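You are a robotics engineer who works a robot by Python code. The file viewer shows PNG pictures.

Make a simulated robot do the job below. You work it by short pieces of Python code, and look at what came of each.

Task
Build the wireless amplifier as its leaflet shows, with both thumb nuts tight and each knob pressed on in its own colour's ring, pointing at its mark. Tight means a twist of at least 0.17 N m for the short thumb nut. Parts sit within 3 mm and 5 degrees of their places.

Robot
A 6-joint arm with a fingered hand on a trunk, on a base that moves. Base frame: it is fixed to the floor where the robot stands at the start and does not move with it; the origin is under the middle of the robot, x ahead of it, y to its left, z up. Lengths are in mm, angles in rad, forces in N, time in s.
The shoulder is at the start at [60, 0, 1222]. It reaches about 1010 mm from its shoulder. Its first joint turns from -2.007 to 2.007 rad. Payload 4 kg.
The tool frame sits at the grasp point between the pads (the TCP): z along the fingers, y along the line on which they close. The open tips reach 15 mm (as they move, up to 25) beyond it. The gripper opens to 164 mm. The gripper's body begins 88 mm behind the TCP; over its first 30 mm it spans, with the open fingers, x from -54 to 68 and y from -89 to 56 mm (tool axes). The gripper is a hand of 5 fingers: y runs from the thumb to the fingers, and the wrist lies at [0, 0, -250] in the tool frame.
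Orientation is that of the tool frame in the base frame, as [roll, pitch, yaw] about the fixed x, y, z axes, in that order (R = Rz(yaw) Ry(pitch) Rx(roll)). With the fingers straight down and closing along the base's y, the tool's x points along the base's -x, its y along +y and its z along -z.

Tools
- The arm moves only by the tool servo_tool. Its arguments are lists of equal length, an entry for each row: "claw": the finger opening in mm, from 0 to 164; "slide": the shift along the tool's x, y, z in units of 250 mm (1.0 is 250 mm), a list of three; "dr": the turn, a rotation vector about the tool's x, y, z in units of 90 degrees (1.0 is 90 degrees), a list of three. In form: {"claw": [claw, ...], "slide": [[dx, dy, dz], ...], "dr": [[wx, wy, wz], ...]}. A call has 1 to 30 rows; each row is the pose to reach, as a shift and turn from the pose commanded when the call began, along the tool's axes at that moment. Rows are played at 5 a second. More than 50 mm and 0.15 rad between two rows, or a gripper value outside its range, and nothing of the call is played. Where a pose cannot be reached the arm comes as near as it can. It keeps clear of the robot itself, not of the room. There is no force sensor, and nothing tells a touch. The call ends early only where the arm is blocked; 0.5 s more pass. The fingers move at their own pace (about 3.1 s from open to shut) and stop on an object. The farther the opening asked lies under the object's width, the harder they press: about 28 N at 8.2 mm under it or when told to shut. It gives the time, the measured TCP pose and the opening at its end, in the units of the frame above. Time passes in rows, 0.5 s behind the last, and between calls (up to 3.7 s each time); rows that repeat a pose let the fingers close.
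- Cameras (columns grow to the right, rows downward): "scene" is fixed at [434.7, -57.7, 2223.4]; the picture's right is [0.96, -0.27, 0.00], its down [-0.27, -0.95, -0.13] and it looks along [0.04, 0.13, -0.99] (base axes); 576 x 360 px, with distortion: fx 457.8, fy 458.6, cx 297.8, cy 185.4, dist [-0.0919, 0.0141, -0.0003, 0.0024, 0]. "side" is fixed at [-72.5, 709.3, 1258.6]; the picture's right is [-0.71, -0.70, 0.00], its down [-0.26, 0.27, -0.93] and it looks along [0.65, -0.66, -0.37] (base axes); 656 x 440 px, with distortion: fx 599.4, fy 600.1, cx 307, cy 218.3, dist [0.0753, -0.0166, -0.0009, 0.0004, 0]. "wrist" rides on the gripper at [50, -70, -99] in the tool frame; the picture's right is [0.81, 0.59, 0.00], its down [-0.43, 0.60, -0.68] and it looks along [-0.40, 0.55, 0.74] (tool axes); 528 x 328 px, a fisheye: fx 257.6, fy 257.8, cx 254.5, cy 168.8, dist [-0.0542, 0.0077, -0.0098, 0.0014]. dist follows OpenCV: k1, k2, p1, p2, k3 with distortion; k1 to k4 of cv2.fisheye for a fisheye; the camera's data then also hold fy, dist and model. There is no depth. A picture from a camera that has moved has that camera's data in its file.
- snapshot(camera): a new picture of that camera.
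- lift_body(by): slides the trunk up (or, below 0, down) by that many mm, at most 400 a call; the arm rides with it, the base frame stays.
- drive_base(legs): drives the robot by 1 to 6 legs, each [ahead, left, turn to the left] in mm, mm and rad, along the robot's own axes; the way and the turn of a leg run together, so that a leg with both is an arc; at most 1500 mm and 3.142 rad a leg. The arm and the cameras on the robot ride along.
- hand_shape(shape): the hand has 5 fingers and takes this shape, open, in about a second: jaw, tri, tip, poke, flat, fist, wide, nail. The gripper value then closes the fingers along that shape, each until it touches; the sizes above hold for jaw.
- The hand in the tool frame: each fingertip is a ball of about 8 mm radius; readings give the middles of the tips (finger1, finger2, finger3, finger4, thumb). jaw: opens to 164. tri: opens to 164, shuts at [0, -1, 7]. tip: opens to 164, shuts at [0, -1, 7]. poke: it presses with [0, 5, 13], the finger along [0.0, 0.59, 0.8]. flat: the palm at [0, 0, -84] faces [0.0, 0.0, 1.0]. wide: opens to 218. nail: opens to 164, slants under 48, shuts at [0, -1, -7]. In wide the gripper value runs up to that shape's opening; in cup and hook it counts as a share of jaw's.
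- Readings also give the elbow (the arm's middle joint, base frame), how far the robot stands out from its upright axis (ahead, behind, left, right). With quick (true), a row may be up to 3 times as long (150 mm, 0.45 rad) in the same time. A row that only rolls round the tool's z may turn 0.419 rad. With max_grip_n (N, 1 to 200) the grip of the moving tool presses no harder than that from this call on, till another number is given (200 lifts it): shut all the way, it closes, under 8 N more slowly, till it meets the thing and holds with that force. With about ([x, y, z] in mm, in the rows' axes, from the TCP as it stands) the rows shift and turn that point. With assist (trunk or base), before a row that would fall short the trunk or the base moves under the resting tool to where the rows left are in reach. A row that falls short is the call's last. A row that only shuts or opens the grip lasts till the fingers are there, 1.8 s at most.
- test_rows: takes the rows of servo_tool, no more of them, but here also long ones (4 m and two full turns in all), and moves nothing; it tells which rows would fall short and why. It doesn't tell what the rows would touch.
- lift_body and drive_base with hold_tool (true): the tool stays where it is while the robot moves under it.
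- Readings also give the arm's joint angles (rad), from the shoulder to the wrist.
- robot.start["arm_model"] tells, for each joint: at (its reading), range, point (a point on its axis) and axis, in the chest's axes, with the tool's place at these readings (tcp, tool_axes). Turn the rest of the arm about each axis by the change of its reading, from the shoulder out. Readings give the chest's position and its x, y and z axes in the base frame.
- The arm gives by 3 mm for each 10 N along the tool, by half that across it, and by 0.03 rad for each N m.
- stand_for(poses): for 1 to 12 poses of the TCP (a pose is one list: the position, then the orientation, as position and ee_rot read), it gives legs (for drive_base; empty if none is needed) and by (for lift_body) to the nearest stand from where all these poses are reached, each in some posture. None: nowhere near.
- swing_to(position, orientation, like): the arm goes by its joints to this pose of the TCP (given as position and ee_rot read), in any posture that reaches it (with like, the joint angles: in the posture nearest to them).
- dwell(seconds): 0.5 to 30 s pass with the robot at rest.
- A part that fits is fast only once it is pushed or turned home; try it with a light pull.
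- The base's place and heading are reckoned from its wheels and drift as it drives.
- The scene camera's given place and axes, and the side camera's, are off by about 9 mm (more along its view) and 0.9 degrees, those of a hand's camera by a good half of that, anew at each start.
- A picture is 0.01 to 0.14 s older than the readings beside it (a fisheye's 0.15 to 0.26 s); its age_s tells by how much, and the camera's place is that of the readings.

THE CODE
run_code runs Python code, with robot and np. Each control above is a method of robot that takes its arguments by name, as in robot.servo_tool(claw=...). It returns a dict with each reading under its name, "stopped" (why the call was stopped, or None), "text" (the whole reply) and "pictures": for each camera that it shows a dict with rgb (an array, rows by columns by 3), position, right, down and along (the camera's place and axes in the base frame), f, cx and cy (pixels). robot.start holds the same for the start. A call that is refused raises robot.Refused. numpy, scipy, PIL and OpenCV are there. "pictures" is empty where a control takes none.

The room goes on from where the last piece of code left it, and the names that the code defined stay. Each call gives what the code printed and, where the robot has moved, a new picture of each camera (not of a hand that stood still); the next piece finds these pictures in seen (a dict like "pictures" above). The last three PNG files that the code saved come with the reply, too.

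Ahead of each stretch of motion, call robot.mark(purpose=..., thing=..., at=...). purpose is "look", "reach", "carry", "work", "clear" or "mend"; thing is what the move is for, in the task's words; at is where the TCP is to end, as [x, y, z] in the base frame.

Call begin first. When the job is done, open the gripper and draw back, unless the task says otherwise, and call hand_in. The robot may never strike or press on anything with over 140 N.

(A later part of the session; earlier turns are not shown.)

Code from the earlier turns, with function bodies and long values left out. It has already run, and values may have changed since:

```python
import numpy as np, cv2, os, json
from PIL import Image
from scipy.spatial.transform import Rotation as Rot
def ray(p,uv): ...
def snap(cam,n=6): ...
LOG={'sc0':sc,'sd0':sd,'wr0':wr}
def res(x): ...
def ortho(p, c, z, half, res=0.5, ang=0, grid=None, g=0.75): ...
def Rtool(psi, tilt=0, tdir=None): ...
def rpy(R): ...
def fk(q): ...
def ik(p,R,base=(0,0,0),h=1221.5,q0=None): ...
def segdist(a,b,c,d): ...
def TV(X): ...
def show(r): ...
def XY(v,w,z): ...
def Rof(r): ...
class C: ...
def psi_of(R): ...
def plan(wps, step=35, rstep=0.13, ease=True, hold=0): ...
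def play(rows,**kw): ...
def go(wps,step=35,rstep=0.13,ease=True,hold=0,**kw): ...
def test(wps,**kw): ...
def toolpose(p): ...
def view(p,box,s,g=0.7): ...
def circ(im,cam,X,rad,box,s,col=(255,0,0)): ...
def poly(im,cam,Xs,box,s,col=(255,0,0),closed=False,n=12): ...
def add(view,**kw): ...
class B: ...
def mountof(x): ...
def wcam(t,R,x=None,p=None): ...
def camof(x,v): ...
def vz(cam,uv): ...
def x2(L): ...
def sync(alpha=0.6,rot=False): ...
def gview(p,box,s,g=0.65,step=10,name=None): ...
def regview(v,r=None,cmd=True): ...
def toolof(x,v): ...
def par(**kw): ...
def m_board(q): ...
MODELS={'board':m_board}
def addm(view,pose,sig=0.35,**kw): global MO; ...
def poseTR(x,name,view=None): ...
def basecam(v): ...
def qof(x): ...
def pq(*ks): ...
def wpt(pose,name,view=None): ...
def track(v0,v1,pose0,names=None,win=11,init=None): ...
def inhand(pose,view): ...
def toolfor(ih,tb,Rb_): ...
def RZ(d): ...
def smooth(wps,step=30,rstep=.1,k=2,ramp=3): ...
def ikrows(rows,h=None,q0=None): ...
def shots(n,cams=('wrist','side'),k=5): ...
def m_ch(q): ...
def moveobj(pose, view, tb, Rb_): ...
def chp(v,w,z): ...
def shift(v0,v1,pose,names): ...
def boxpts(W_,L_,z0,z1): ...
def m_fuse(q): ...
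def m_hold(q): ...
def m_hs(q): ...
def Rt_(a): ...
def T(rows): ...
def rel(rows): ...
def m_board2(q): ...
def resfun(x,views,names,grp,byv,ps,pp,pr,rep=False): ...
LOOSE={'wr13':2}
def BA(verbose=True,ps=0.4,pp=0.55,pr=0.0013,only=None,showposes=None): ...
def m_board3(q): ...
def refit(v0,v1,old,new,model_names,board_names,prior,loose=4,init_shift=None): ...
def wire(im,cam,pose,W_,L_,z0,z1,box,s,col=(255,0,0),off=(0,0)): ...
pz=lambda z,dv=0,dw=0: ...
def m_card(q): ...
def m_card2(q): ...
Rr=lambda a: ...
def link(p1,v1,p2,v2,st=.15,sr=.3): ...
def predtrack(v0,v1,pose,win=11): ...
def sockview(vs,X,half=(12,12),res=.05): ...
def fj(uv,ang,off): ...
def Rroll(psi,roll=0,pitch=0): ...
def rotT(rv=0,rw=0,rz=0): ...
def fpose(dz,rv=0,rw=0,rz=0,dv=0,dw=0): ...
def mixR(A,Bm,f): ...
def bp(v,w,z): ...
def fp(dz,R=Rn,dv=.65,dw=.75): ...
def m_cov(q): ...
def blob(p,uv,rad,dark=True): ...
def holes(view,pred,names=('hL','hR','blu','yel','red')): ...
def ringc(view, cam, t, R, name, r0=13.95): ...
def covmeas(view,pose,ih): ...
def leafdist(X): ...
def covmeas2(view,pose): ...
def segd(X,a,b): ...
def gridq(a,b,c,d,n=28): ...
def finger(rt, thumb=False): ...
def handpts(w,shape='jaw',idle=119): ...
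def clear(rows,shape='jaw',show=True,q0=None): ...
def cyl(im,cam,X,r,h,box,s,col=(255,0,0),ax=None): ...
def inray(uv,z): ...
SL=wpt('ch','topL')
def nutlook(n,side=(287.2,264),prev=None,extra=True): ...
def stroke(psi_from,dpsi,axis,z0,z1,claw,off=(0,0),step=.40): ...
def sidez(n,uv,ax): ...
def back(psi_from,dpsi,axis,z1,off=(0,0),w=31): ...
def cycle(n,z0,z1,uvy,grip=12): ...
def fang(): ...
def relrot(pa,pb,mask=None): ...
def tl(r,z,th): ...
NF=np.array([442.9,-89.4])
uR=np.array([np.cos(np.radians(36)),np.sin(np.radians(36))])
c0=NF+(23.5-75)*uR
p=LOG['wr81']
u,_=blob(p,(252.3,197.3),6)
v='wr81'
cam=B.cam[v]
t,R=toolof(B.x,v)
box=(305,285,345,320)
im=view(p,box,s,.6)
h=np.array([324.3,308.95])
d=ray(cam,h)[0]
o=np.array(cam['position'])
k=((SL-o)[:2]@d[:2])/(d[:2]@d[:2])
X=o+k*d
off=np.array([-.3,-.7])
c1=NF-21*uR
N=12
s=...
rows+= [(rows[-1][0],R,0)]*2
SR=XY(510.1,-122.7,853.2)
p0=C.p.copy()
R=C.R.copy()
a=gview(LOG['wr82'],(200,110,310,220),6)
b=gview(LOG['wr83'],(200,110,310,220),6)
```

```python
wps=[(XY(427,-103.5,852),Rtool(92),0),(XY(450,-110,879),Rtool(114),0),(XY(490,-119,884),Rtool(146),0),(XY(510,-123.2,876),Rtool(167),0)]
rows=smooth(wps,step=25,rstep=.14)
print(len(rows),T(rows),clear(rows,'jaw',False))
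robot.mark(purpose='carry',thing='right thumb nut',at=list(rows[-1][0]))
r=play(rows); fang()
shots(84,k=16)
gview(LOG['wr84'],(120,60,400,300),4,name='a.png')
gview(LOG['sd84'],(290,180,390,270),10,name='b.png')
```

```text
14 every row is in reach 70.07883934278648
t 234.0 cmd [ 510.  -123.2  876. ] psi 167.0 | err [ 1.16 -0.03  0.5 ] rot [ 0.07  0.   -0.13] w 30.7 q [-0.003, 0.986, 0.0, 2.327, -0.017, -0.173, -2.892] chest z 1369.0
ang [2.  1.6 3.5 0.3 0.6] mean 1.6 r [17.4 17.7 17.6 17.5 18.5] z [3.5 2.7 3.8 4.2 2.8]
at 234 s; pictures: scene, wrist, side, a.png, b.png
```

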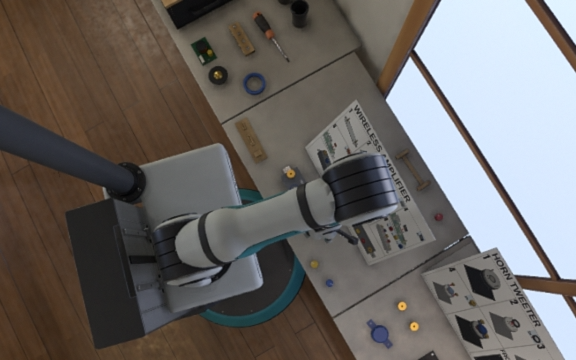

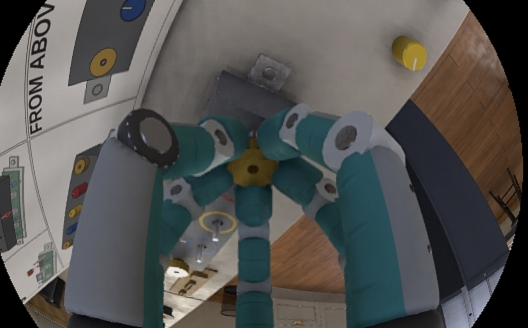

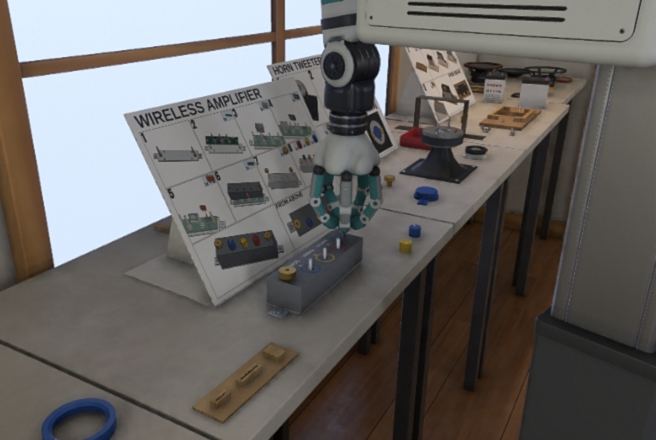

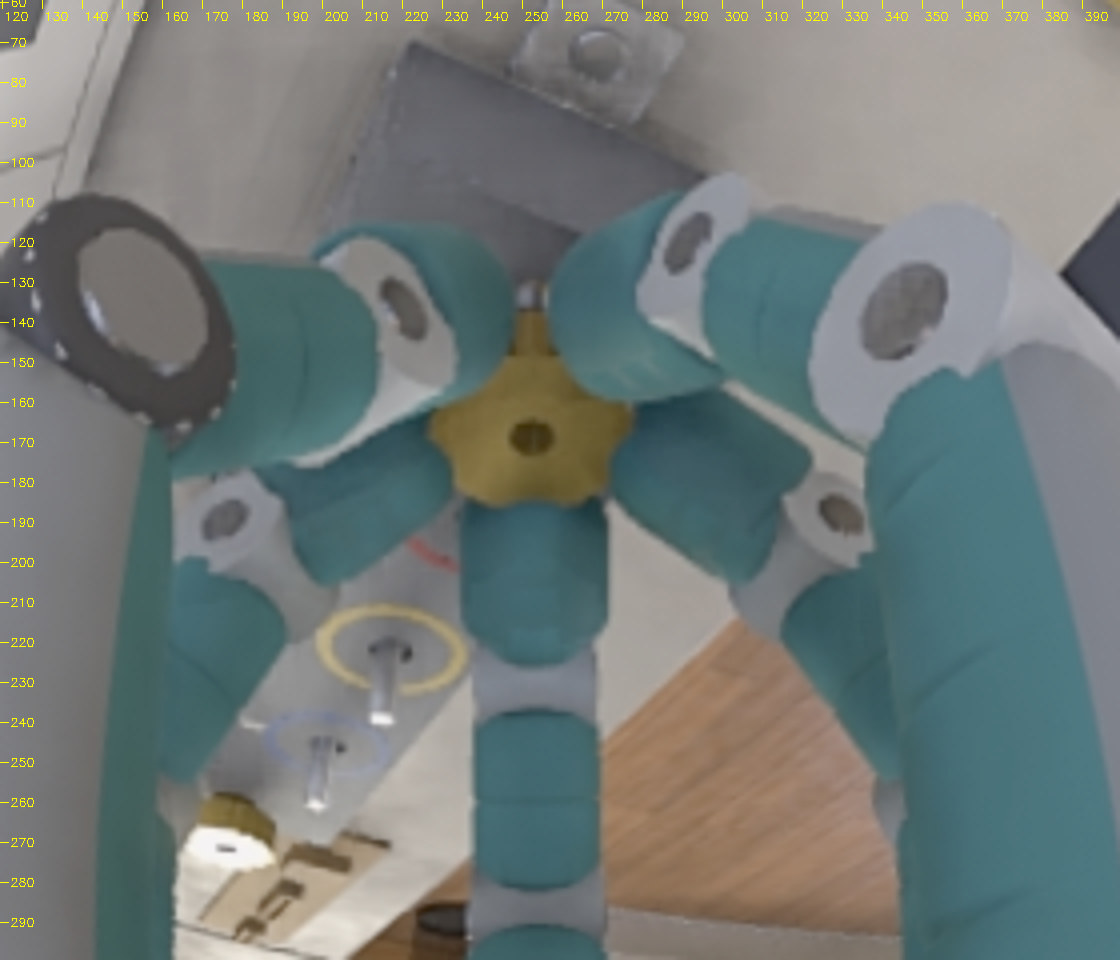

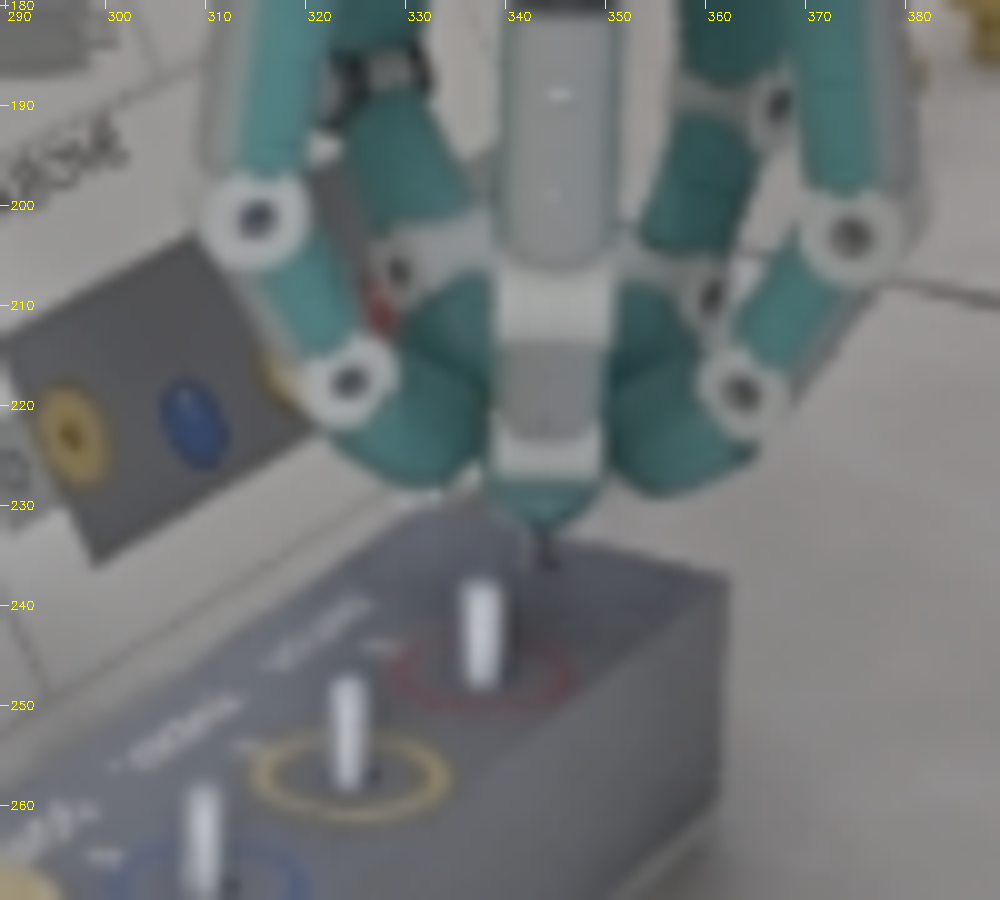

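```python
v='wr84'; LOG[v]=snap('wrist',24); regview(v,C.last); p=LOG[v]
covmeas2(v,'cv4'); LOOSE[v]=2
BA(verbose=[v],showposes=[],only=[v]); cam=B.cam[v]
t,R=toolof(B.x,v); print('tcp',TV(t),psi_of(R),TV(R[:,2]))
uh=blob(p,(252.3,169),10)[0]; print(uh)
for z in (3,4,5): q=inray(uh,z); print(z,q, TV(t+R@q))
box=(225,115,280,195); s=14
im=view(p,box,s,.6)
cyl(im,cam,SR,2.5,9.6,box,s,(0,255,255))
q=inray(uh,4.0); cyl(im,cam,t+R@q,12.35,9,box,s); cyl(im,cam,t+R@q,2.6,0,box,s)
Image.fromarray(im).save('a.png')
# right stud from the earlier view
box=(150,245,180,280); s=24; im=view(LOG['wr81'],box,s,.6); cyl(im,B.cam['wr81'],SR,2.5,9.6,box,s,(0,255,255)); Image.fromarray(im).save('b.png')
print([k for k in MODELS['bs4']] if 'bs4' in MODELS else MODELS.keys())
```

```text
blu [201.2  246.11] 13.87 0.15 47
yel [217.33 222.44] 13.85 0.09 52
red [244.6  192.06] 14.27 0.76 12
wr84 cv4 rms 0.05 {} d [ 0.14 -0.2  -0.95] [-0.06 -0.02 -0.01]
tcp [[ 510.08 -123.94  875.47]] 166.79486768396154 [[ 0.  0. -1.]]
[252.73 169.16]
3 [-0.11 -0.25  3.  ] [[ 510.35 -123.95  872.47]]
4 [-0.65  0.49  4.  ] [[ 509.93 -123.13  871.47]]
5 [-1.2   1.24  5.  ] [[ 509.52 -122.3   870.47]]
dict_keys(['board', 'ch', 'hs', 'card', 'fuse', 'hold', 'cov'])
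at 234 s; pictures: a.png, b.png
```

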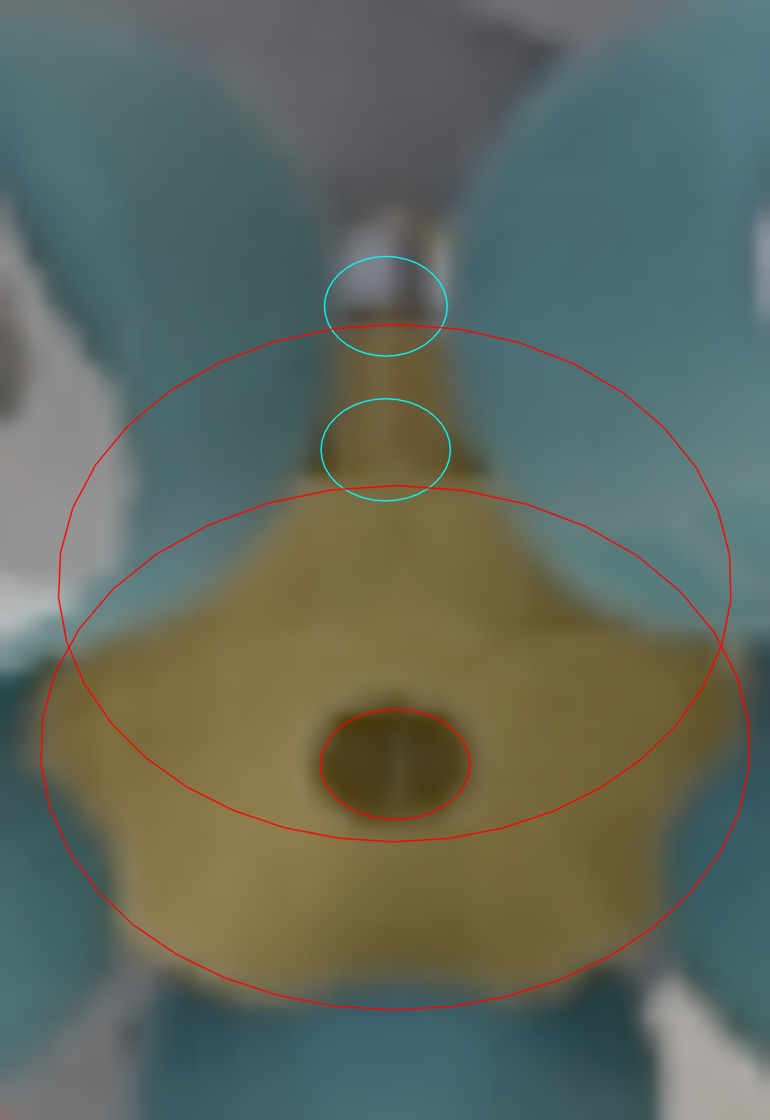

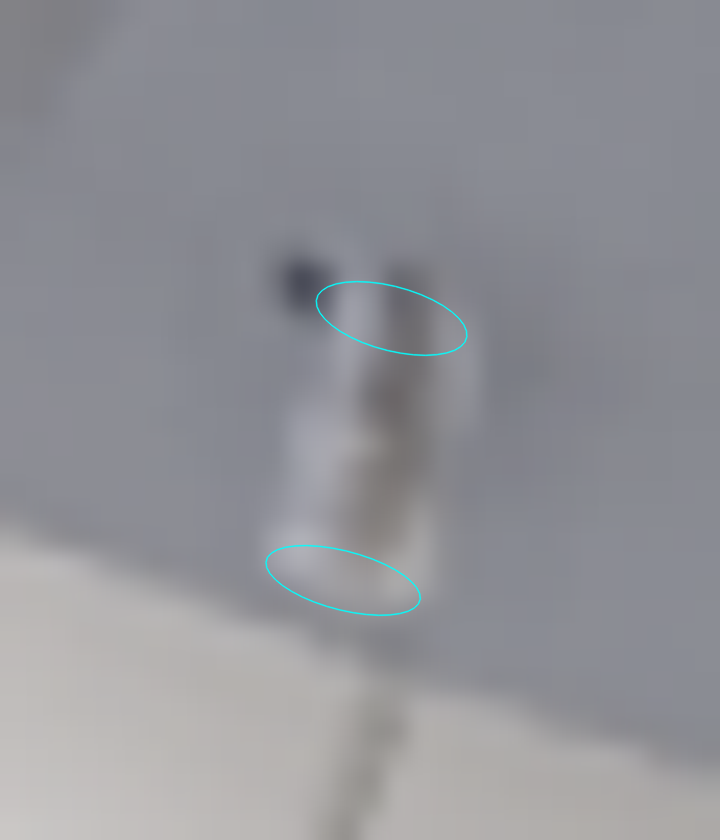

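```python
axR=XY(509.55,-122.35,865); SR=XY(509.6,-122.5,853.2)
R=C.R.copy()
def atR(z): return np.array([axR[0],axR[1],z])
robot.mark(purpose='carry',thing='right thumb nut',at=list(atR(864.5)))
r=play([(atR(z),R,0) for z in (874.5,872.5,871,869.5,868.3,868)]); fang()
shots(85,k=12)
print(blob(LOG['wr85'],(252.3,169),10))
a=gview(LOG['wr84'],(200,110,310,220),6); b=gview(LOG['wr85'],(200,110,310,220),6)
Image.fromarray(np.hstack([a,b])).save('a.png')
```

```text
t 235.6 cmd [ 509.55 -122.35  868.  ] psi 167.0 | err [-0.45 -0.47 -0.3 ] rot [ 0.07  0.   -0.13] w 30.2 q [-0.007, 1.012, 0.0, 2.313, -0.017, -0.183, -2.89] chest z 1369.0
ang [2.  5.6 0.2 1.3 0.6] mean 2.0 r [17.4 18.2 19.5 18.4 18.5] z [3.5 4.  4.  4.1 2.8]
(array([252.75, 169.25]), np.float64(5.010230267360068))
at 236 s; pictures: scene, wrist, side, a.png
```

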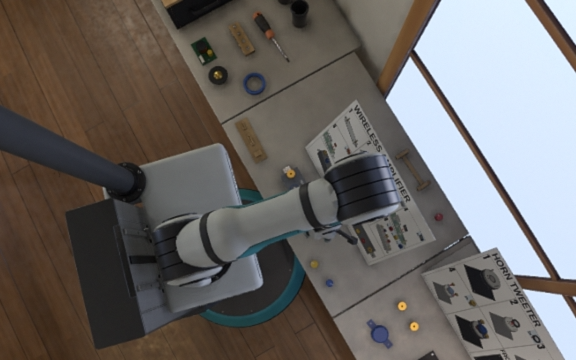

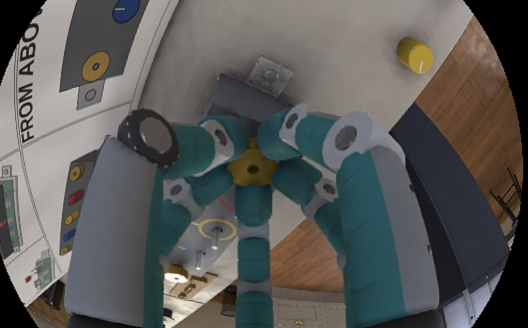

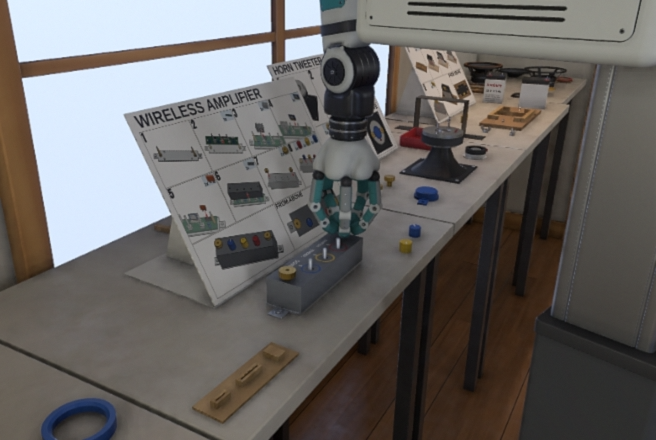

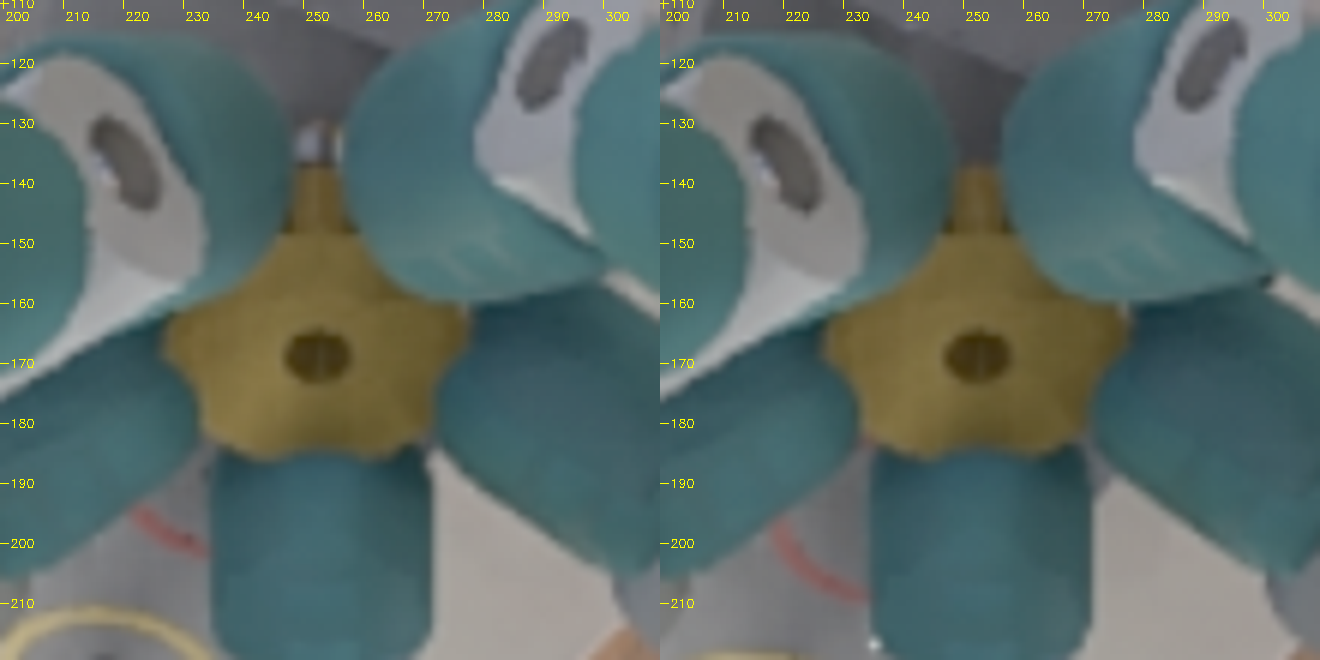

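```python
r=play([(atR(z),R,0) for z in (867,865.5,864.5,864.2)]); fang()
shots(86,k=12); v='wr86'
print(blob(LOG[v],(252.3,169),10))
covmeas2(v,'cv4'); LOOSE[v]=2
BA(verbose=[v],showposes=[],only=[v]); t,R_=toolof(B.x,v); print('tcp',TV(t),psi_of(R_))
rows=stroke(167,-331,atR(0),864.2,863.2,0,(0,0),.415); print(len(rows),T(rows),clear(rows,'jaw',False))
a=gview(LOG['wr85'],(200,110,310,220),6); b=gview(LOG['wr86'],(200,110,310,220),6)
Image.fromarray(np.hstack([a,b])).save('a.png')
```

```text
t 236.6 cmd [ 509.55 -122.35  864.2 ] psi 167.0 | err [ 0.81 -2.02  1.  ] rot [ 0.07  0.   -0.13] w 30.6 q [-0.007, 1.025, 0.0, 2.304, -0.014, -0.188, -2.894] chest z 1369.0
ang [ 2.   1.  -2.5 -1.9  0.6] mean -0.2 r [17.4 17.1 18.5 17.7 18.5] z [3.5 4.4 4.4 3.2 2.8]
(array([252.75, 169.89]), np.float64(4.984384276582702))
blu [199.92 256.11] 13.76 0.2 41
yel [216.26 233.65] 13.71 0.08 52
red [240.06 201.7 ] 13.83 0.22 17
wr86 cv4 rms 0.03 {} d [ 0.12  0.18 -0.18] [-0.02 -0.01  0.  ]
tcp [[ 509.88 -123.31  864.18]] 166.79133895641
15 every row is in reach 48.348120572965115
at 237 s; pictures: scene, wrist, side, a.png
```

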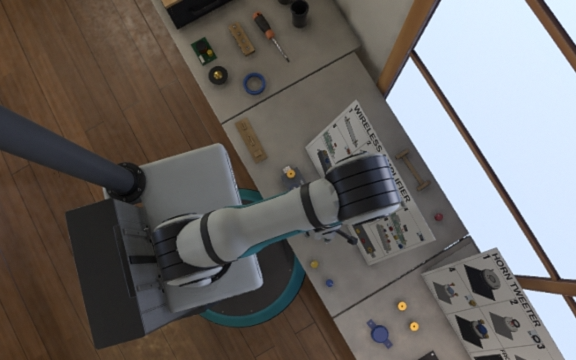

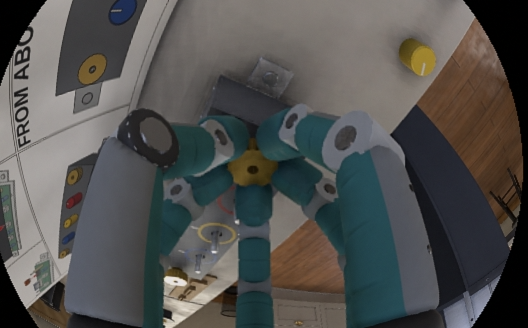

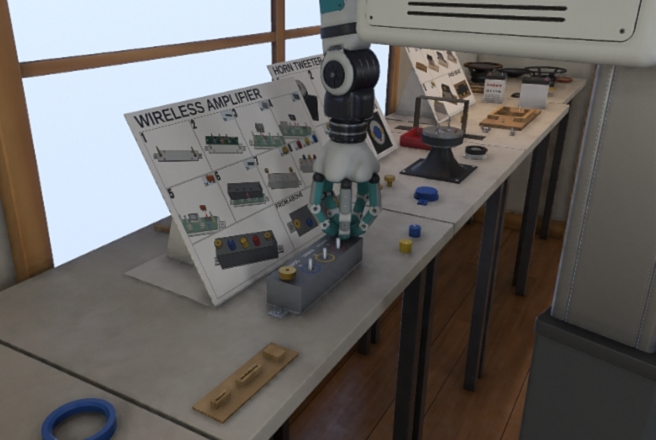

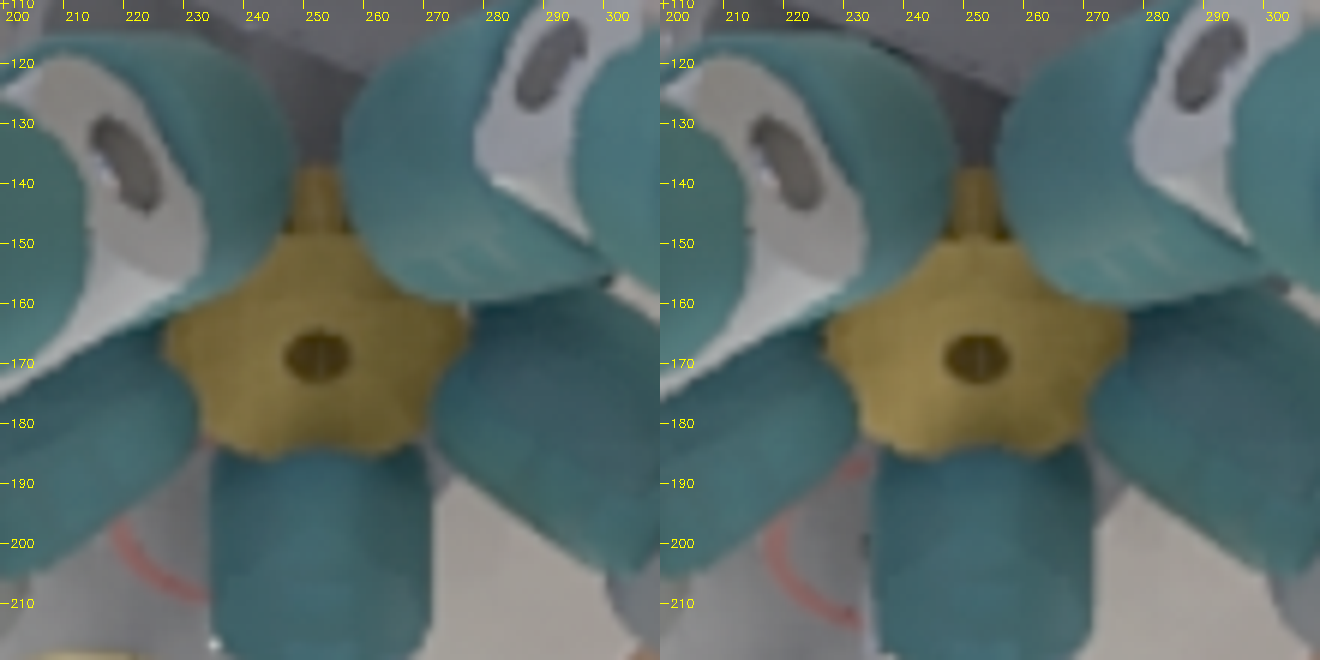

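```python
axR=XY(509.5,-122.1,865)
robot.mark(purpose='work',thing='right thumb nut',at=list(atR(863)))
rows=stroke(167,-331,atR(0),863.9,862.9,0,(0,0),.415)
r=play(rows); fang()
shots(87,k=12); v='wr87'
uh=blob(LOG[v],(252.3,169),10); print(uh)
covmeas2(v,'cv4'); LOOSE[v]=2
BA(verbose=[v],showposes=[],only=[v]); t,R_=toolof(B.x,v); print('tcp',TV(t),psi_of(R_))
def nutz(v,uh,S):
    cam=B.cam[v]; d=ray(cam,uh)[0]; o=np.array(cam['position']); k=((S-o)[:2]@d[:2])/(d[:2]@d[:2]); X=o+k*d; print(v,'nut top',TV(X)[0].round(2)); return X
nutz(v,uh[0],SR); nutz('wr86',(252.75,169.89),SR)
a=gview(LOG['wr86'],(200,110,310,220),6); b=gview(LOG['wr87'],(200,110,310,220),6)
Image.fromarray(np.hstack([a,b])).save('a.png')
```

```text
t 240.0 cmd [ 509.5 -122.1  862.9] psi -164.0 | err [1.82 0.38 0.3 ] rot [ 0.12 -0.03 -0.2 ] w 31.3 q [-0.01, 1.028, 0.0, 2.306, -0.003, -0.197, 2.876] chest z 1369.0
ang [ 2.   1.  -2.9  0.4  0.6] mean 0.2 r [17.4 17.1 16.8 18.3 18.5] z [3.5 4.4 2.4 3.9 2.8]
(array([252.23, 169.04]), np.float64(4.8547084865648555))
numpy/_core/_methods.py:222: RuntimeWarning: Degrees of freedom <= 0 for slice
  ret = _var(a, axis=axis, dtype=dtype, out=out, ddof=ddof,
numpy/_core/_methods.py:180: RuntimeWarning: invalid value encountered in divide
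  arrmean = um.true_divide(arrmean, div, out=arrmean,
numpy/_core/_methods.py:214: RuntimeWarning: invalid value encountered in scalar divide
  ret = ret.dtype.type(ret / rcount)
blu [132.96 230.02] 0.0 nan 0
yel [164.34 214.23] 0.0 nan 0
red [203.08 190.38] 14.42 0.14 17
Traceback (most recent call last):
  File "code170", line 8, in <module>
    BA(verbose=[v],showposes=[],only=[v]); t,R_=toolof(B.x,v); print('tcp',TV(t),psi_of(R_))
    ~~^^^^^^^^^^^^^^^^^^^^^^^^^^^^^^^^^^^
  File "code51", line 53, in BA
    z=np.concatenate([x0[k] for k in keys]); r0=res(z)
ValueError: need at least one array to concatenate
at 240 s; pictures: scene, wrist, side
```

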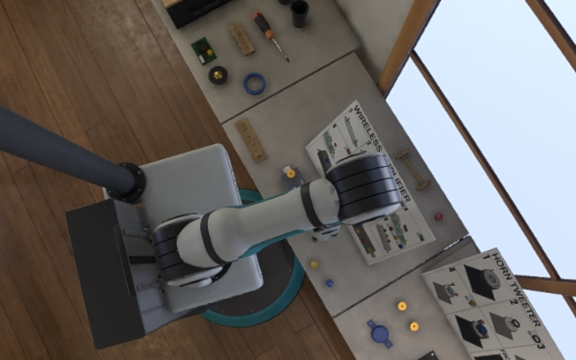

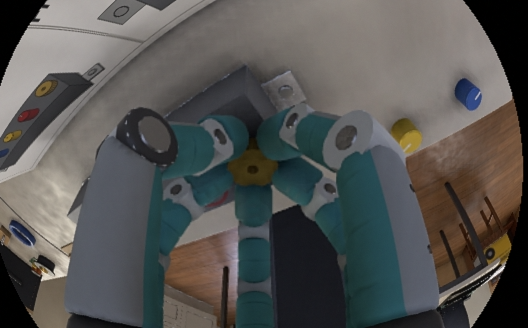

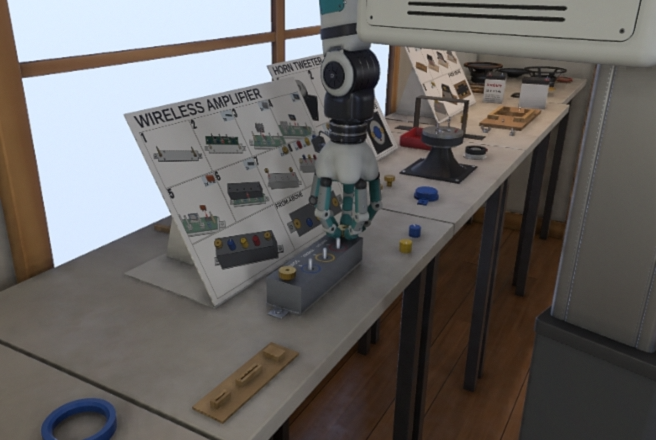

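```python
p0,R0=C.p.copy(),C.R.copy()
rows=[(p0,R0,35),(p0,R0,35),(p0,R0,31)]+stroke(-164,331,atR(0),863.0,863.0,31,(0,0),.415)
r=play(rows); fang()
shots(88,k=12); v='wr88'
uh=blob(LOG[v],(252.3,169),10); print(uh)
covmeas2(v,'cv4'); LOOSE[v]=2
BA(verbose=[v],showposes=[],only=[v]); t,R_=toolof(B.x,v); print('tcp',TV(t),psi_of(R_))
def nutz(v,uh,S):
    cam=B.cam[v]; d=ray(cam,uh)[0]; o=np.array(cam['position']); k=((S-o)[:2]@d[:2])/(d[:2]@d[:2]); X=o+k*d; print(v,'nut top',TV(X)[0].round(2)); return X
nutz(v,uh[0],SR); nutz('wr86',(252.75,169.89),SR)
a=gview(LOG['wr86'],(200,110,310,220),6); b=gview(LOG['wr88'],(200,110,310,220),6)
Image.fromarray(np.hstack([a,b])).save('a.png')
```

```text
t 244.2 cmd [ 509.5 -122.1  863. ] psi 167.0 | err [ 0.35 -0.19  0.5 ] rot [0.3  0.08 0.04] w 31.0 q [-0.007, 1.026, 0.0, 2.302, -0.035, -0.183, -2.878] chest z 1369.0
ang [ 0.4  1.3  0.   1.4 -0.5] mean 0.5 r [23.5 24.1 22.6 24.4 24.2] z [6.3 6.4 6.7 5.9 7.2]
(array([252.2 , 167.79]), np.float64(4.934188363233455))
blu [203.66 257.13] 13.97 0.22 38
yel [219.01 234.3 ] 13.84 0.1 52
red [242.12 201.4 ] 14.44 0.11 24
wr88 cv4 rms 0.03 {} d [ 3.18  0.62 -0.46] [-0.01 -0.01 -0.05]
tcp [[ 512.34 -122.47  863.26]] 167.04759171653023
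wr88 nut top [ 512.23 -121.17  857.86]
wr86 nut top [ 509.7  -122.45  860.63]
at 244 s; pictures: scene, wrist, side, a.png
```

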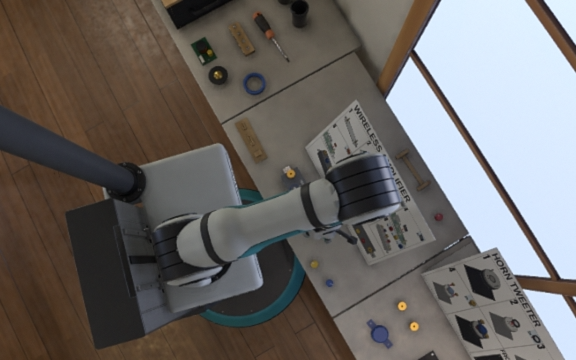

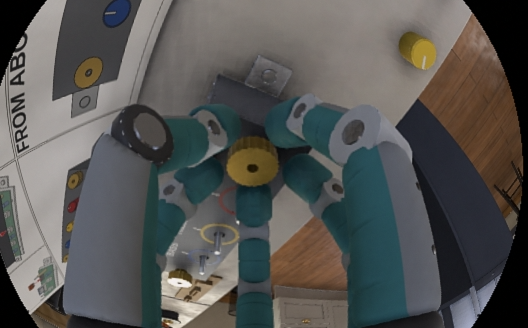

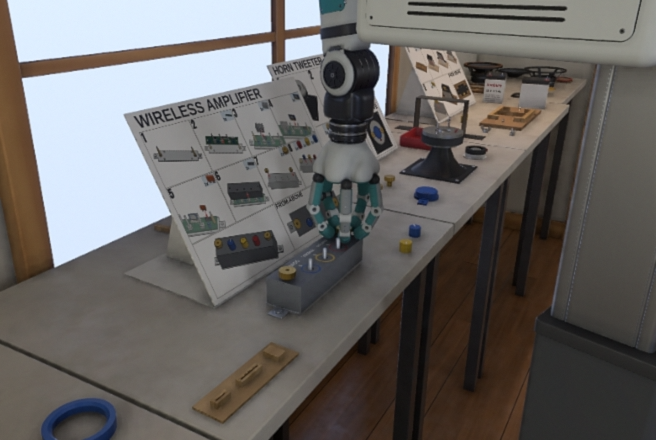

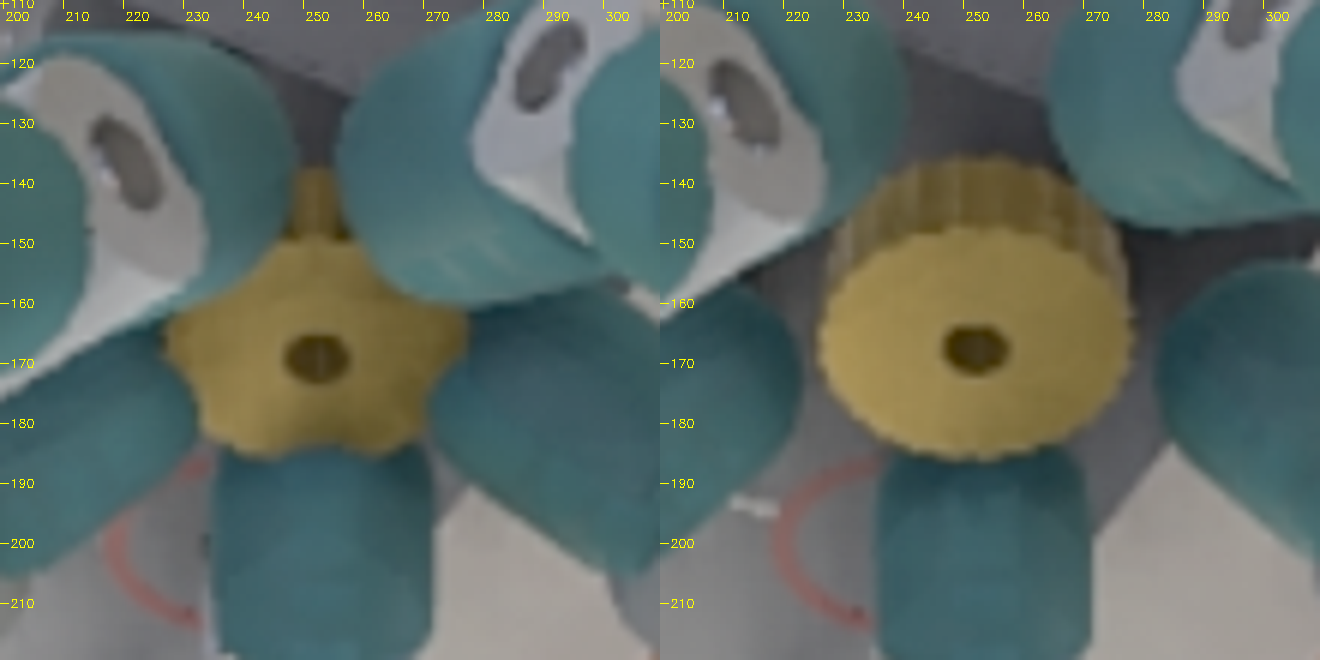

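```python
def gripmeas(n):
    shots(n,k=12); v='wr%d'%n
    uh=blob(LOG[v],(252.3,169),10); print(uh)
    try:
        covmeas2(v,'cv4'); LOOSE[v]=2
        BA(verbose=[v],showposes=[],only=[v]); t,R_=toolof(B.x,v); print('tcp',TV(t),psi_of(R_))
        return nutz(v,uh[0],SR)
    except Exception as e: print('fit fail',e)
r=play([(C.p,C.R,0)]*2); fang()
gripmeas(89)
if 18<r['width']<23:
    r=play(stroke(167,-331,atR(0),862.9,862.2,0,(0,0),.415)); fang()
```

```text
t 245.6 cmd [ 509.5 -122.1  863. ] psi 167.0 | err [ 0.95 -0.65 -1.2 ] rot [ 0.43  0.08 -0.13] w 20.9 q [-0.005, 1.03, 0.0, 2.299, -0.037, -0.185, -2.873] chest z 1368.9
ang [ 2.5 -2.3  0.9  3.9 -0.7] mean 0.9 r [17.6 16.9 17.6 18.2 17.6] z [5.6 6.  5.5 7.5 6.4]
(array([252.59, 169.83]), np.float64(4.932690966234345))
blu [199.53 256.84] 13.79 0.16 39
yel [215.78 234.62] 13.75 0.08 53
red [240.19 202.58] 14.24 0.11 24
wr89 cv4 rms 0.05 {} d [-0.39 -0.45 -0.36] [-0.03 -0.01 -0.01]
tcp [[ 509.48 -122.44  861.99]] 166.8524369857617
wr89 nut top [ 509.8  -122.4   859.47]
t 249.1 cmd [ 509.5 -122.1  862.2] psi -164.0 | err [ 0.01 -0.31 -0.1 ] rot [ 0.16  0.27 -0.2 ] w 20.6 q [-0.007, 1.033, 0.0, 2.297, -0.014, -0.183, 2.883] chest z 1369.0
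ang [-1.8 -3.5  0.9 -4.7 -0.7] mean -1.9 r [18.  17.  17.6 18.2 17.6] z [5.8 7.5 5.5 6.  6.4]
at 249 s; pictures: scene, wrist, side
```

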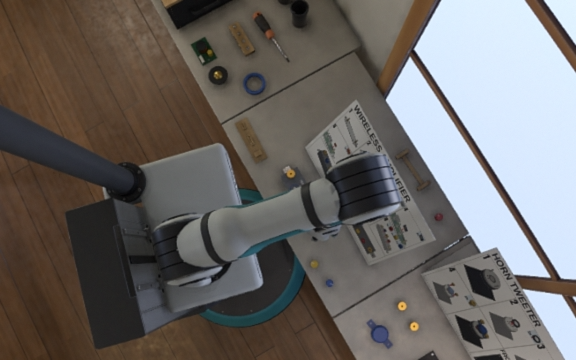

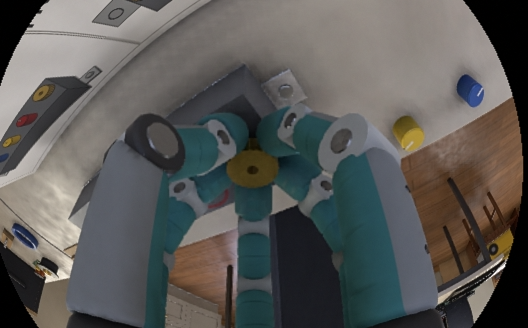

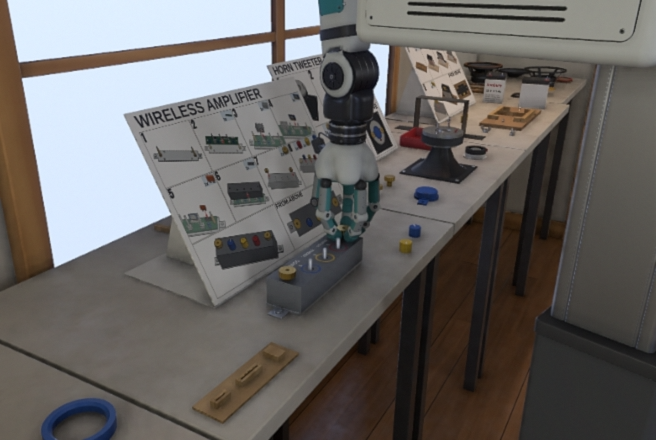

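```python
play(back(-164,331,atR(0),862.3,(0,0),31)); fang()
X=gripmeas(90)
if X is not None and X[2]>858.2 and 18<C.last['width']<23:
    r=play(stroke(167,-331,atR(0),862.2,861.5,0,(0,0),.415)); fang()
```

```text
t 255.6 cmd [ 509.5 -122.1  862.3] psi 167.0 | err [-0.31 -0.34 -0.4 ] rot [ 0.27  0.16 -0.07] w 21.0 q [-0.007, 1.033, 0.0, 2.299, -0.016, -0.187, -2.892] chest z 1368.9
ang [ 4.4 -1.9  0.9  1.3 -0.7] mean 0.8 r [18.3 16.  17.6 18.1 17.6] z [7.3 6.1 5.5 6.5 6.4]
(array([251.12, 170.24]), np.float64(4.932207214505482))
blu [198.61 258.15] 13.83 0.12 35
yel [214.86 236.07] 13.83 0.08 52
red [243.04 203.81] 16.46 0.51 24
wr90 cv4 rms 0.02 {} d [ 0.18 -0.51 -0.99] [-0.03 -0.01 -0.01]
tcp [[ 509.04 -122.84  861.12]] 166.8939816673357
wr90 nut top [ 509.92 -122.34  858.69]
t 259.1 cmd [ 509.5 -122.1  861.5] psi -164.0 | err [ 2.05 -0.81  0.1 ] rot [-0.06 -0.04 -0.14] w 21.0 q [-0.009, 1.035, 0.0, 2.297, 0.0, -0.192, 2.869] chest z 1369.0
ang [ 3.4 -1.8 -6.3 -0.4 -0.7] mean -1.1 r [17.5 17.5 17.4 18.2 17.6] z [5.7 6.4 6.7 5.7 6.4]
at 259 s; pictures: scene, wrist, side
```

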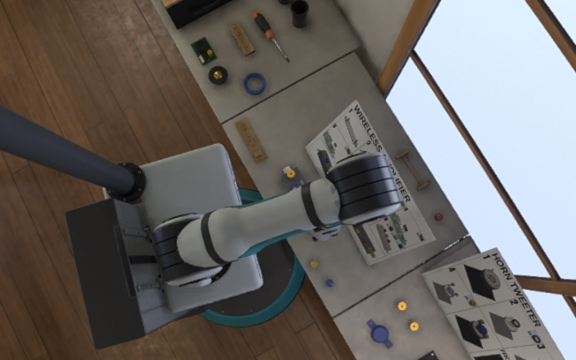

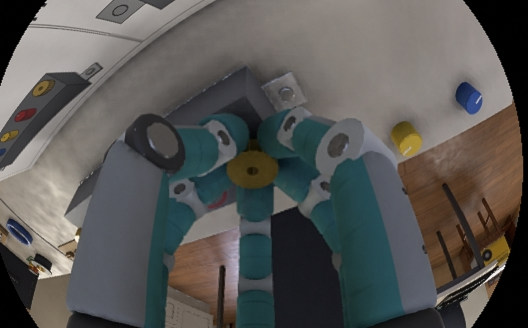

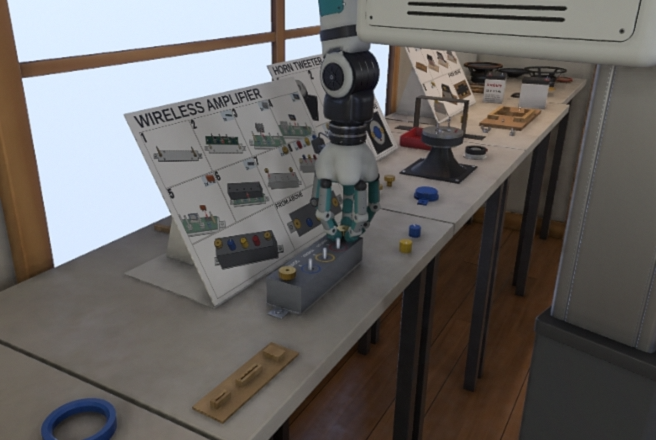

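```python
play(back(-164,331,atR(0),861.7,(0,0),31)); fang()
X=gripmeas(91)
def load():
    r=C.last; f=np.array(r['fingertips']); a=(np.degrees(np.arctan2(f[:,1],f[:,0]))-np.array([-18,54,126,198,270])+180)%360-180
    y=np.degrees(Rot.from_matrix(Rof(r)@C.R.T).as_rotvec()[2]); return a.mean(),y,np.hypot(*(np.array(r['position'])-C.p)[:2])
def feel(psi,z0,z1,seg=55.17,end=-164):
    p00=psi
    while psi-seg>end-.5:
        za=z0+(z1-z0)*(p00-psi)/331; zb=z0+(z1-z0)*(p00-psi+seg)/331
        play(stroke(psi,-seg,atR(0),za,zb,0,(0,0),.33)); psi-=seg
        a,y,d=load(); print('   psi %.0f fingers %.1f yaw %.2f off %.1f'%(psi,a,y,d))
        if a<-4 or y>.25 or d>3: print('RESISTS'); break
    return psi
PSI=feel(167,861.6,860.9)
```

```text
t 264.7 cmd [ 509.5 -122.1  861.7] psi 167.0 | err [0.46 0.71 0.5 ] rot [ 0.14  0.03 -0.08] w 19.9 q [-0.009, 1.031, 0.0, 2.299, -0.012, -0.188, -2.896] chest z 1368.9
ang [-2.7  0.9 -3.5 -0.   0.3] mean -1.0 r [18.9 17.2 18.  18.8 19.6] z [6.  7.7 7.2 6.8 7.3]
(array([252.11, 167.37]), np.float64(4.9475436593592885))
blu [198.98 257.23] 13.72 0.19 40
yel [215.4  234.85] 13.67 0.09 54
red [245.61 201.94] 16.75 0.46 16
wr91 cv4 rms 0.02 {} d [-0.45 -0.23 -0.11] [-0.01 -0.    0.01]
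tcp [[ 509.11 -121.94  861.85]] 166.91228774815607
wr91 nut top [ 509.91 -122.35  858.23]
t 266.1 cmd [ 509.5  -122.1   861.48] psi 111.8 | err [ 1.34 -0.74 -0.58] rot [ 0.11 -0.1  -0.37] w 20.7 q [-0.009, 1.035, 0.0, 2.299, -0.019, -0.194, -1.92] chest z 1368.9
   psi 112 fingers -0.4 yaw -0.37 off 1.5
t 267.3 cmd [ 509.5  -122.1   861.37] psi 56.7 | err [ 1.71 -0.93 -0.57] rot [ 0.01 -0.27 -0.44] w 20.7 q [-0.007, 1.035, 0.0, 2.3, -0.021, -0.201, -0.956] chest z 1369.0
   psi 57 fingers 0.7 yaw -0.44 off 1.9
t 268.7 cmd [ 509.5  -122.1   861.25] psi 1.5 | err [1.34 0.5  0.25] rot [ 0.1   0.19 -0.22] w 20.7 q [-0.01, 1.033, 0.0, 2.295, -0.01, -0.187, -0.005] chest z 1369.3
   psi 1 fingers -0.8 yaw -0.22 off 1.4
t 269.8 cmd [ 509.5  -122.1   861.13] psi -53.7 | err [0.83 0.11 0.27] rot [ 0.03 -0.3   0.06] w 20.6 q [-0.009, 1.035, 0.0, 2.3, -0.007, -0.199, 0.949] chest z 1369.2
   psi -54 fingers -0.6 yaw 0.06 off 0.8
t 271.0 cmd [ 509.5  -122.1   861.02] psi -108.9 | err [ 1.66 -0.71 -0.42] rot [ 0.19 -0.19 -0.4 ] w 20.7 q [-0.005, 1.035, 0.0, 2.297, -0.019, -0.194, 1.929] chest z 1369.3
   psi -109 fingers -0.8 yaw -0.40 off 1.8
t 272.2 cmd [ 509.5 -122.1  860.9] psi -164.0 | err [-0.6  -1.09 -0.6 ] rot [ 0.3  -0.31  0.05] w 20.8 q [-0.003, 1.035, 0.0, 2.3, -0.035, -0.199, 2.897] chest z 1369.7
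   psi -164 fingers 0.4 yaw 0.05 off 1.2
at 272 s; pictures: scene, wrist, side
```

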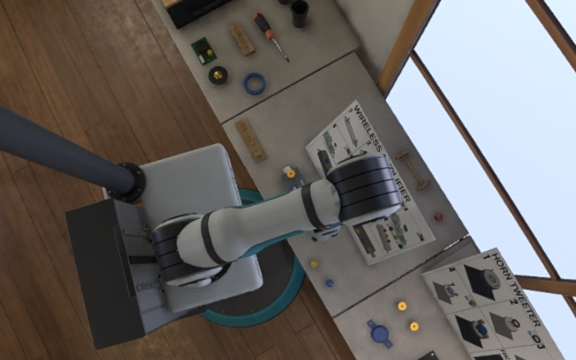

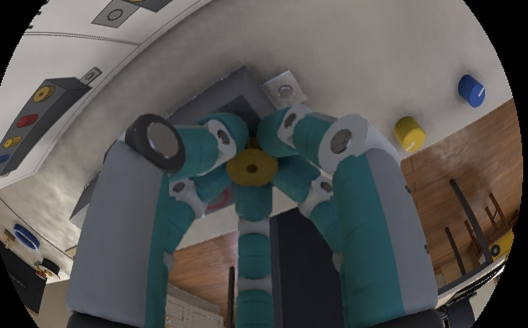

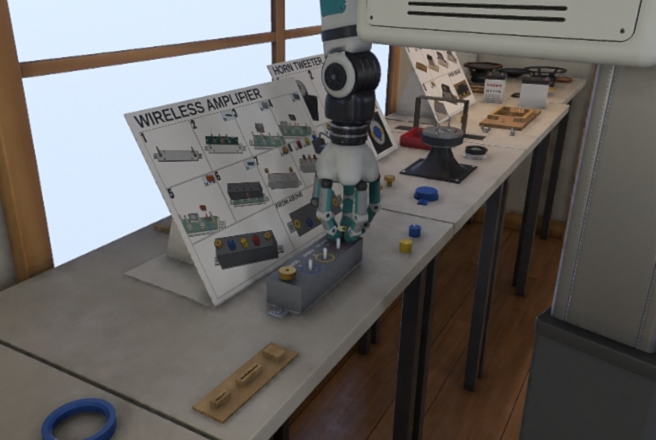

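```python
play(back(-164,331,atR(0),861.3,(0,0),31)); fang()
X=gripmeas(92)
PSI=feel(167,861.2,860.8)
```

```text
t 278.2 cmd [ 509.5 -122.1  861.3] psi 167.0 | err [ 0.32  0.54 -0.4 ] rot [ 0.16 -0.18 -0.13] w 22.0 q [-0.007, 1.035, 0.0, 2.3, -0.024, -0.197, -2.885] chest z 1369.6
ang [ 2.5 -2.6 -0.7  1.3 -0.6] mean -0.0 r [18.  17.1 15.6 18.4 19.8] z [6.1 5.8 5.6 6.4 6.4]
(array([251.77, 168.45]), np.float64(4.986036557161496))
blu [198.44 258.5 ] 13.78 0.18 40
yel [214.93 236.35] 13.74 0.08 53
red [245.86 203.7 ] 16.8 0.38 16
wr92 cv4 rms 0.05 {} d [-0.47 -0.14 -0.23] [-0.02 -0.    0.05]
tcp [[ 508.9  -122.38  860.68]] 166.9344753072546
wr92 nut top [ 509.73 -122.44  857.5 ]
t 279.4 cmd [ 509.5  -122.1   861.13] psi 111.8 | err [0.51 0.08 0.67] rot [-0.02 -0.12 -0.31] w 21.7 q [-0.009, 1.035, 0.0, 2.299, -0.01, -0.197, -1.93] chest z 1369.1
   psi 112 fingers -1.2 yaw -0.31 off 0.5
t 280.6 cmd [ 509.5  -122.1   861.07] psi 56.7 | err [2.47 1.35 0.03] rot [ 0.07  0.01 -0.21] w 21.6 q [-0.01, 1.035, 0.0, 2.295, -0.009, -0.188, -0.969] chest z 1369.2
   psi 57 fingers -2.2 yaw -0.21 off 2.8
t 281.9 cmd [ 509.5 -122.1  861. ] psi 1.5 | err [ 2.58  0.09 -0.2 ] rot [ 0.47 -0.01 -0.27] w 21.8 q [-0.003, 1.035, 0.0, 2.293, -0.038, -0.187, 0.019] chest z 1369.4
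   psi 1 fingers 0.1 yaw -0.27 off 2.6
t 283.0 cmd [ 509.5  -122.1   860.93] psi -53.7 | err [ 1.15 -0.69  0.27] rot [-0.04 -0.14  0.06] w 21.8 q [-0.007, 1.035, 0.0, 2.297, -0.003, -0.197, 0.946] chest z 1369.5
   psi -54 fingers -0.6 yaw 0.06 off 1.3
t 284.3 cmd [ 509.5  -122.1   860.87] psi -108.9 | err [ 2.08 -2.77 -1.47] rot [ 0.12  0.13 -0.06] w 22.3 q [-0.005, 1.035, 0.0, 2.295, -0.005, -0.19, 1.909] chest z 1369.9
   psi -109 fingers -8.0 yaw -0.06 off 3.5
RESISTS
at 284 s; pictures: scene, wrist, side
```

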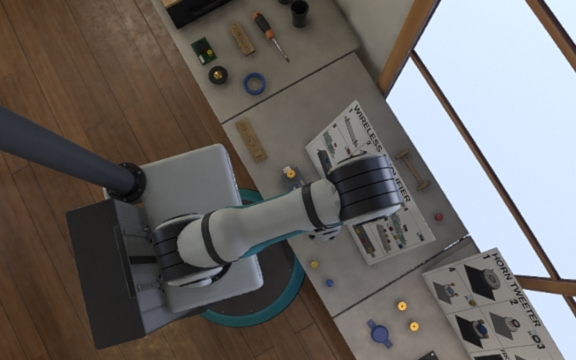

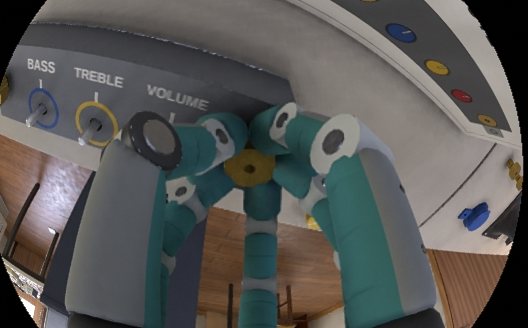

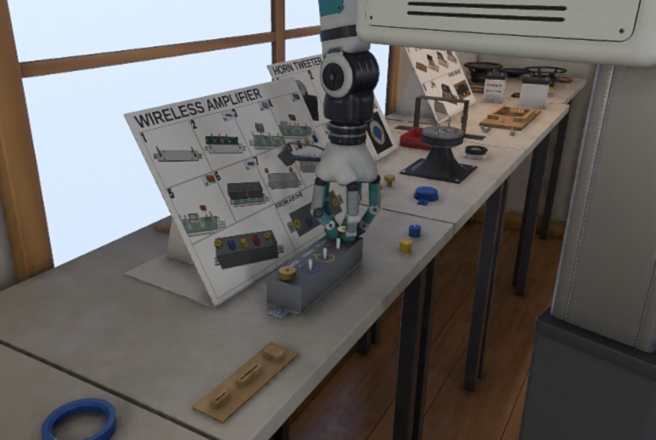

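```python
shots(93,k=8)
p0=C.p.copy()
rows=[(p0,Rtool(PSI-d),0) for d in (1,4,8,12,15,16)]
r=play(rows,max_grip_n=20); fang(); PSI-=16
shots(94,k=16)
a=gview(LOG['wr93'],(200,110,310,220),6); b=gview(LOG['wr94'],(200,110,310,220),6)
Image.fromarray(np.hstack([a,b])).save('a.png')
```

```text
t 285.8 cmd [ 509.5  -122.1   860.87] psi -124.9 | err [ 0.49 -0.02  0.63] rot [-0.06 -0.1   0.47] w 22.1 q [-0.009, 1.035, 0.0, 2.299, -0.002, -0.195, 2.18] chest z 1370.0
ang [-2.8 14.4  8.2 -1.8  0.6] mean 3.7 r [17.2 17.1 15.5 17.6 18.7] z [6.  6.2 6.  6.6 4.9]
at 286 s; pictures: scene, wrist, side, a.png
```

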